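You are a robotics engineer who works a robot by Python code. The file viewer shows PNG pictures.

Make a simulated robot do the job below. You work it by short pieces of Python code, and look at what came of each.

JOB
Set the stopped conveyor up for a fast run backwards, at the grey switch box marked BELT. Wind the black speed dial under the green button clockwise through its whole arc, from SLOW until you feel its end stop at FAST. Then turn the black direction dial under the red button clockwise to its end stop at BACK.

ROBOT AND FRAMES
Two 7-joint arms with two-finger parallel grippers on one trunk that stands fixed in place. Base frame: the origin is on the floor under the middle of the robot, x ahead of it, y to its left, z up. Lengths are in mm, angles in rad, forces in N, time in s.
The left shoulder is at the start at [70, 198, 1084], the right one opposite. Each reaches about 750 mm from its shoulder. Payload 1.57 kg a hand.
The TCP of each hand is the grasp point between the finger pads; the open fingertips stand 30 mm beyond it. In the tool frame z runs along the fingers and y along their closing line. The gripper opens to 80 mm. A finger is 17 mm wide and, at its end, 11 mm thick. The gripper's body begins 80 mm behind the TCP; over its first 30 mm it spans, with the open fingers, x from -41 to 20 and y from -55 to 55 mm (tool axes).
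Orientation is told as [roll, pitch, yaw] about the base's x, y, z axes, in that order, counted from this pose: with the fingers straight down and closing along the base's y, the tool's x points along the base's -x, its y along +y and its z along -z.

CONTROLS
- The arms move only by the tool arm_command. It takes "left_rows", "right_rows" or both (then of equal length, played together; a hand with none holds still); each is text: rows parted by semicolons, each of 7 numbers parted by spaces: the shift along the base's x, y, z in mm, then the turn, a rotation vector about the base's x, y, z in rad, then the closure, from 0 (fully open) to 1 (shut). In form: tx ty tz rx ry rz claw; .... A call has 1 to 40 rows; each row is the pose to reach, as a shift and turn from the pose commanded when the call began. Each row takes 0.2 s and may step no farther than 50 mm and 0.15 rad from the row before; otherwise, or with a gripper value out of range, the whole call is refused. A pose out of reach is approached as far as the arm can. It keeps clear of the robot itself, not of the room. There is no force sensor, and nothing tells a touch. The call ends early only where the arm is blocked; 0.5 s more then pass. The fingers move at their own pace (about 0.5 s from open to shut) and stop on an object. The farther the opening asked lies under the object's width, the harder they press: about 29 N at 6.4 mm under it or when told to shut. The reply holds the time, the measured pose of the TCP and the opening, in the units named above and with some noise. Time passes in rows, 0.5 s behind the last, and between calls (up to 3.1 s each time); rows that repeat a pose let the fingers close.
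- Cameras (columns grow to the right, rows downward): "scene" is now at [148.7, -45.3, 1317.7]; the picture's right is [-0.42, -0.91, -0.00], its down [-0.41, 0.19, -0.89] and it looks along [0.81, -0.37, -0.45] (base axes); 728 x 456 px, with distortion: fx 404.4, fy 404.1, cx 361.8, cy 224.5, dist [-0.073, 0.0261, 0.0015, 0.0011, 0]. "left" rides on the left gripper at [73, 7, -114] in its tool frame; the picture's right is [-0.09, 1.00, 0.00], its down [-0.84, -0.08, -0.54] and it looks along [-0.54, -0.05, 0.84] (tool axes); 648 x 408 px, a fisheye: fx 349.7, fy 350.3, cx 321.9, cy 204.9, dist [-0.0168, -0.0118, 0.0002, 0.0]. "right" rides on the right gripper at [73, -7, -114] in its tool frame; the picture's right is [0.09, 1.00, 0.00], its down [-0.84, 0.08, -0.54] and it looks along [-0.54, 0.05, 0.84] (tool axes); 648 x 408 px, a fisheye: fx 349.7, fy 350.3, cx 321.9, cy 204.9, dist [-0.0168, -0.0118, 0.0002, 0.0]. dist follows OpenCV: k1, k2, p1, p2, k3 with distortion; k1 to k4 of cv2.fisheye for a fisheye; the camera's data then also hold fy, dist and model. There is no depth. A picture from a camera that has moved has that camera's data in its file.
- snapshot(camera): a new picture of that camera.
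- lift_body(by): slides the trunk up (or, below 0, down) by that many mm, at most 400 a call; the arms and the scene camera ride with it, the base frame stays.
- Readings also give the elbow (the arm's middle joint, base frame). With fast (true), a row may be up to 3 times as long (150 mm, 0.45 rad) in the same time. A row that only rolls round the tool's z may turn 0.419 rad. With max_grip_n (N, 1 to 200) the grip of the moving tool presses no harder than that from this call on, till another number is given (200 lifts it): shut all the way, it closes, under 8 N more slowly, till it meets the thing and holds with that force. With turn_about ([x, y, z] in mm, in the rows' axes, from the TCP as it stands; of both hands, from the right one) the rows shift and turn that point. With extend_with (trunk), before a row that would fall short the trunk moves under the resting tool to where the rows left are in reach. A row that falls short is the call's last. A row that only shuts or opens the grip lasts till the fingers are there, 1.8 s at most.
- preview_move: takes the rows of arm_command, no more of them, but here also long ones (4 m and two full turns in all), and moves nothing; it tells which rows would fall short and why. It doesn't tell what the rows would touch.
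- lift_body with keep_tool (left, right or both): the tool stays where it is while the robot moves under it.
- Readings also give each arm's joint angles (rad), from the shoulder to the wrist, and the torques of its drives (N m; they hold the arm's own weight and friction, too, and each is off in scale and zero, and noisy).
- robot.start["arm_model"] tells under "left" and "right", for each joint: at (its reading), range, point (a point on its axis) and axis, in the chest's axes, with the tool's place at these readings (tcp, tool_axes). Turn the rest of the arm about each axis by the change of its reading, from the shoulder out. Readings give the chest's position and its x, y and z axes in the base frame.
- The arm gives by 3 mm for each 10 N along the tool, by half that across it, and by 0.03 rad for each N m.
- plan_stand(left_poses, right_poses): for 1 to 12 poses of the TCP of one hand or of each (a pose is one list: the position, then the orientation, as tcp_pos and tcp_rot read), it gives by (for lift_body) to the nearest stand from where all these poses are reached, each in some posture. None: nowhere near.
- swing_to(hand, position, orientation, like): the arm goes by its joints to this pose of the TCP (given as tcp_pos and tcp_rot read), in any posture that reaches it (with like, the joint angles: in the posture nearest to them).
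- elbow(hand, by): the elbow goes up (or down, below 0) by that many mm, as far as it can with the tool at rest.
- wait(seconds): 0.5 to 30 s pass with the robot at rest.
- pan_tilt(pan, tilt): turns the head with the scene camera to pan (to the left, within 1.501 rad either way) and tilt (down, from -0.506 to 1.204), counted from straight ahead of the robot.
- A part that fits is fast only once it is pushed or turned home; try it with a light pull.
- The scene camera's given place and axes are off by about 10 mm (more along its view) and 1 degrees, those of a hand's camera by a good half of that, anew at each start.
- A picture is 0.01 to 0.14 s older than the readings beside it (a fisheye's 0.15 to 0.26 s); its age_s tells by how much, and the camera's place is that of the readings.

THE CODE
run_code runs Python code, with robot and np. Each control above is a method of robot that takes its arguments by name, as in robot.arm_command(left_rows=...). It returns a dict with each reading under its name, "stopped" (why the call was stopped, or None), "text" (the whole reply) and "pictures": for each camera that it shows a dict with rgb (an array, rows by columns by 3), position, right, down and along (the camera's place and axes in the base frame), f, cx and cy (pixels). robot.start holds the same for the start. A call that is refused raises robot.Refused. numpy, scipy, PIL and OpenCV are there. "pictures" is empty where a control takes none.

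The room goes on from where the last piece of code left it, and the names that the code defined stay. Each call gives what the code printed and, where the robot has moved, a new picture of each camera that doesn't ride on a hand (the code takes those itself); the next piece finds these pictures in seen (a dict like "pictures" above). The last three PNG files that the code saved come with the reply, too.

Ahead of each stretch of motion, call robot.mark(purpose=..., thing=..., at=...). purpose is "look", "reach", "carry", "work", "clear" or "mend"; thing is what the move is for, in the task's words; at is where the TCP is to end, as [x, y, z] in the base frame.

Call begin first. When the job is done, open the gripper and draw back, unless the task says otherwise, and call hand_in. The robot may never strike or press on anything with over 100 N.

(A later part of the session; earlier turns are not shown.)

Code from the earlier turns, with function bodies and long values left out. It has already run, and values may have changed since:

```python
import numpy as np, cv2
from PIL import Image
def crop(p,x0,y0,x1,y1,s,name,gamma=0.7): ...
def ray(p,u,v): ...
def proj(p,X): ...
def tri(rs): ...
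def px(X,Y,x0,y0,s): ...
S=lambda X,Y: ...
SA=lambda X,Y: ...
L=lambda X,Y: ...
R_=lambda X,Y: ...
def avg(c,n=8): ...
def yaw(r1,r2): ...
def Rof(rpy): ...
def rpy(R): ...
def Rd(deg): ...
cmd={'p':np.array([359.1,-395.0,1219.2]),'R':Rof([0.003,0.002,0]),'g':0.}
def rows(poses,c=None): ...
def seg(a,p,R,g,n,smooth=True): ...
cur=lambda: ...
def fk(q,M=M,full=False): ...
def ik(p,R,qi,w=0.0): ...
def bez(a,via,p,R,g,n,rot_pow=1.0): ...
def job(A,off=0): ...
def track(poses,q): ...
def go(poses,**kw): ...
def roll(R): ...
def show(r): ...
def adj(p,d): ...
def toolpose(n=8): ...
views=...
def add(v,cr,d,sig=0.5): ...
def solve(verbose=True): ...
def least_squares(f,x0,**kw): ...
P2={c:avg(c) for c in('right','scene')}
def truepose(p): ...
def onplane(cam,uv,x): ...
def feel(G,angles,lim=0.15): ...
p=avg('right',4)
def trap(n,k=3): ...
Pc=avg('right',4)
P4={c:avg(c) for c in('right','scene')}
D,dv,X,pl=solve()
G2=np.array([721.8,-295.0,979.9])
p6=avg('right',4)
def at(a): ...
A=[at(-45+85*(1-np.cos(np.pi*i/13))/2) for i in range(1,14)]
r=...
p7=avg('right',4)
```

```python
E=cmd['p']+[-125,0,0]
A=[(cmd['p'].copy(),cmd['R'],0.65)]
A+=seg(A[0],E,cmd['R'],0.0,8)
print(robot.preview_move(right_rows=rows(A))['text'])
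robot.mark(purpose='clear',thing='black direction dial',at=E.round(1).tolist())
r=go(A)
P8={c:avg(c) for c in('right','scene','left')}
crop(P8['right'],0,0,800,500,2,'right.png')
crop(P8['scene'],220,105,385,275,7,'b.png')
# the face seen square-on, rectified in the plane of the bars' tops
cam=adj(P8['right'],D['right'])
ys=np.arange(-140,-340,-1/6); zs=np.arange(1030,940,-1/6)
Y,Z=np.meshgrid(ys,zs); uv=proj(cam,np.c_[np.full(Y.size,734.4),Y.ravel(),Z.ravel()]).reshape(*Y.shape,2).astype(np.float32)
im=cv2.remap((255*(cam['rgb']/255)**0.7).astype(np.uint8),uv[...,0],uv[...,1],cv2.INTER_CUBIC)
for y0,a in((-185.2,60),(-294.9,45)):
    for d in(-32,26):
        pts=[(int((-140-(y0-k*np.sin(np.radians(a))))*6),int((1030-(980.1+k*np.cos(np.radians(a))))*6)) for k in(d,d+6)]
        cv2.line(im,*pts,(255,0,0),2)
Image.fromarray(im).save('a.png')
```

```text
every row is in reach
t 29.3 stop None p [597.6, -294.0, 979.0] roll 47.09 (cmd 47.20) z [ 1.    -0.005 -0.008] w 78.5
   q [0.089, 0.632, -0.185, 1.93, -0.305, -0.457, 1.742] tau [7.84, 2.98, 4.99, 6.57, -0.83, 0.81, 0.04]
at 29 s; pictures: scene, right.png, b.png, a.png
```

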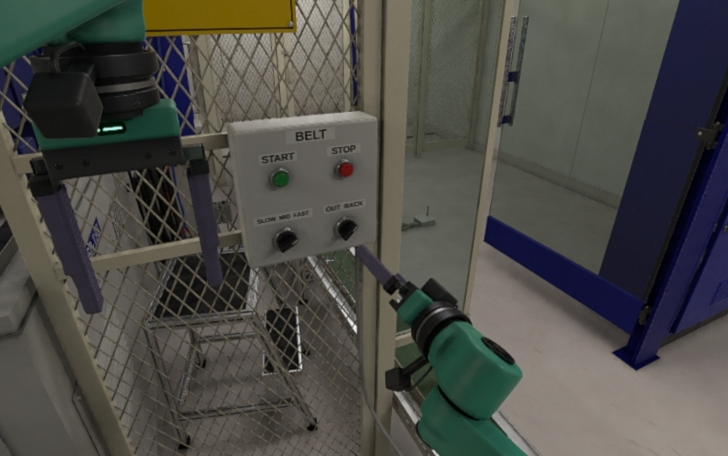

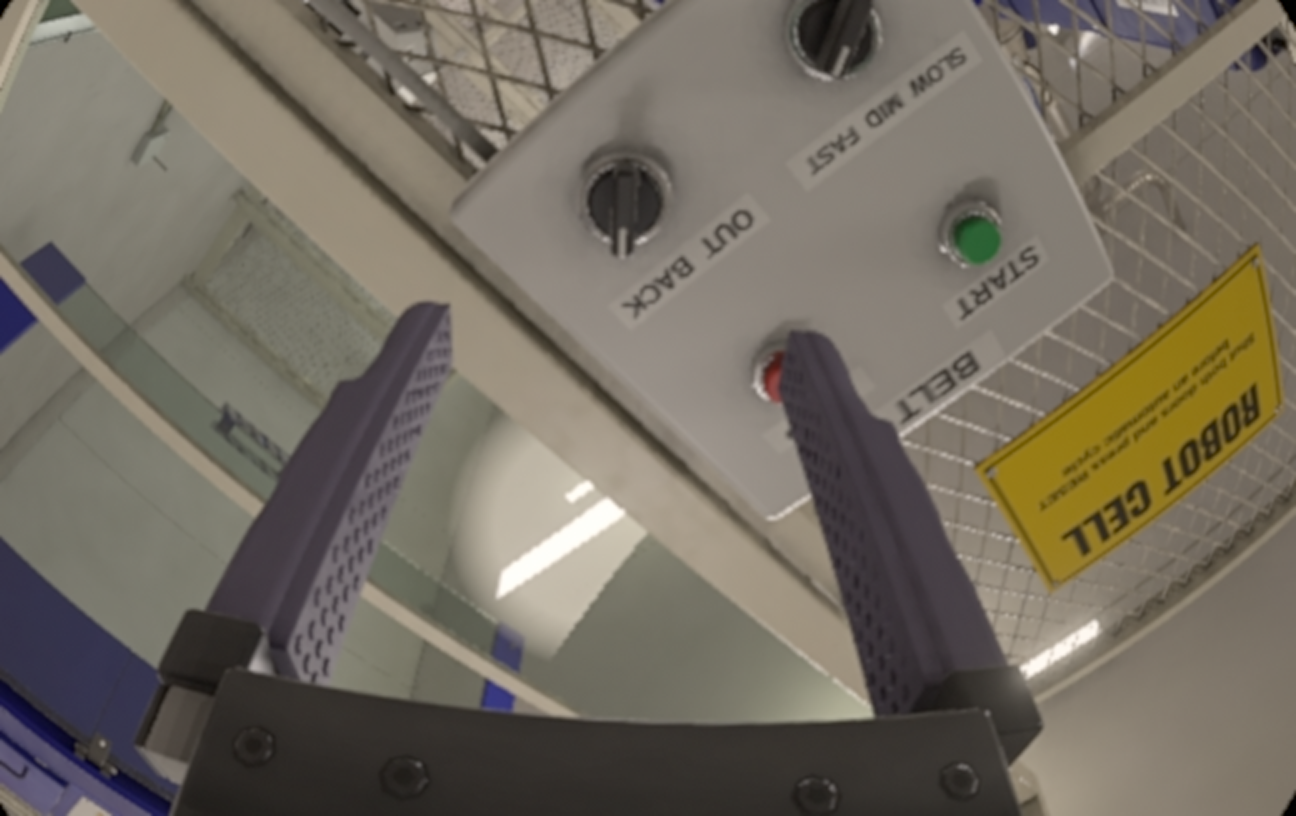

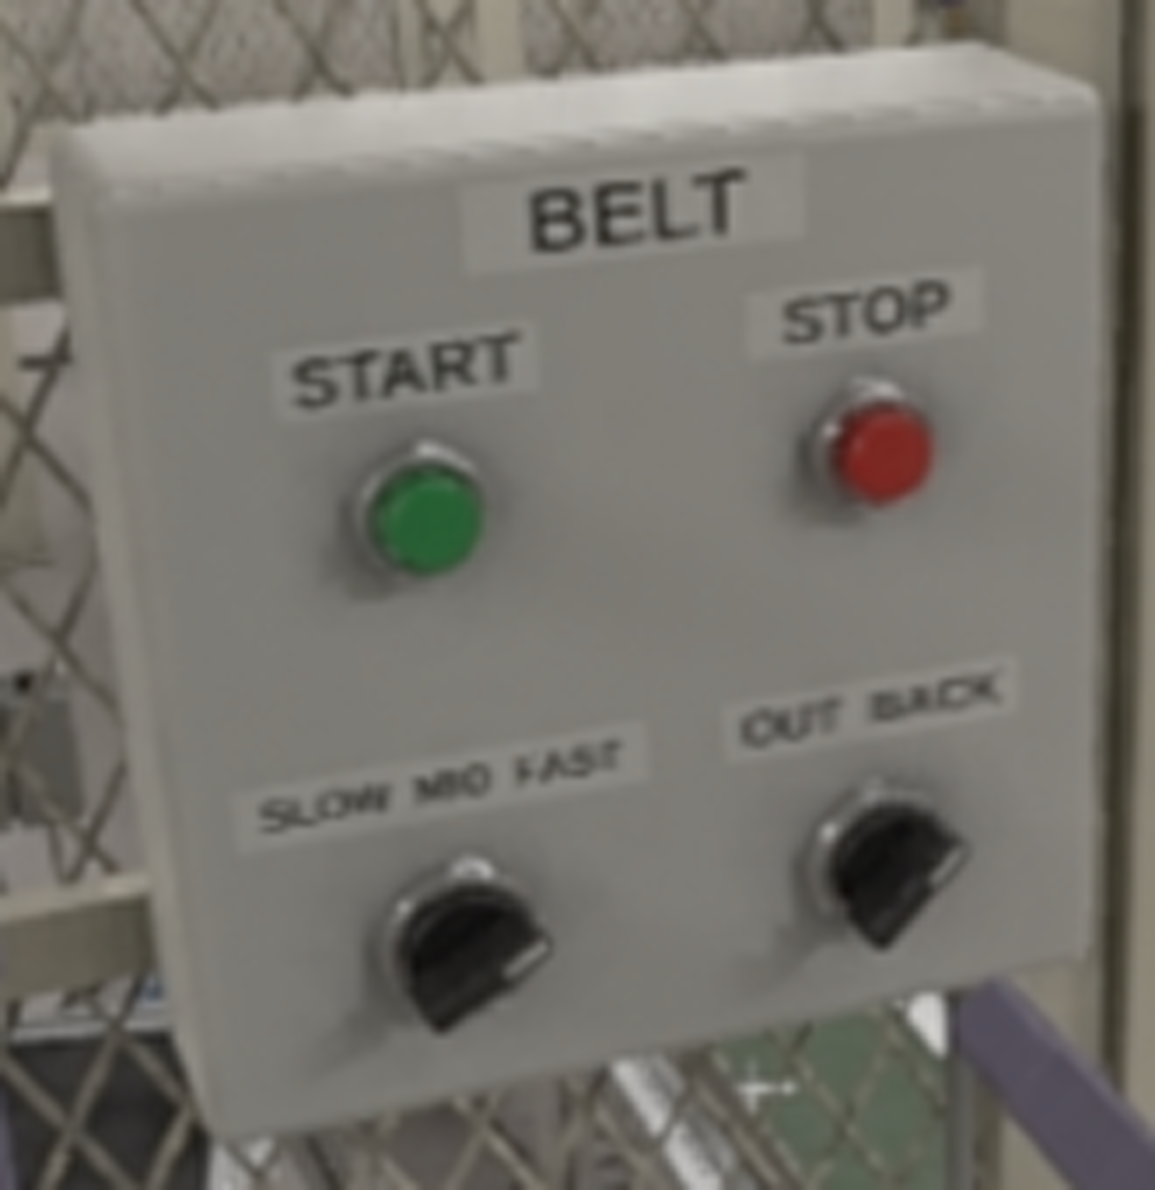

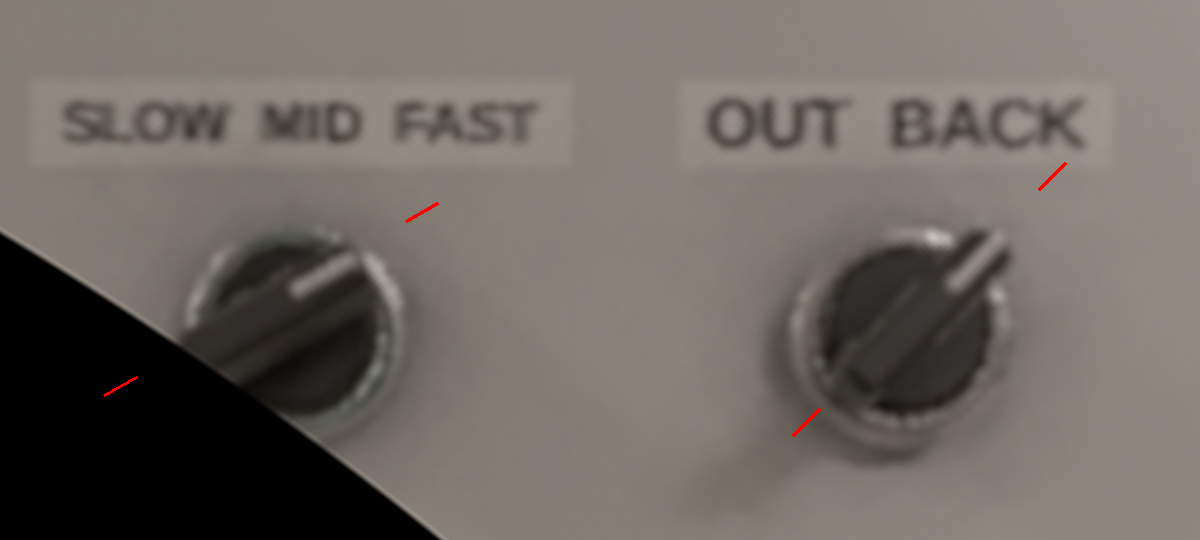

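Request:
hand_in()

```text
Handed in.
```

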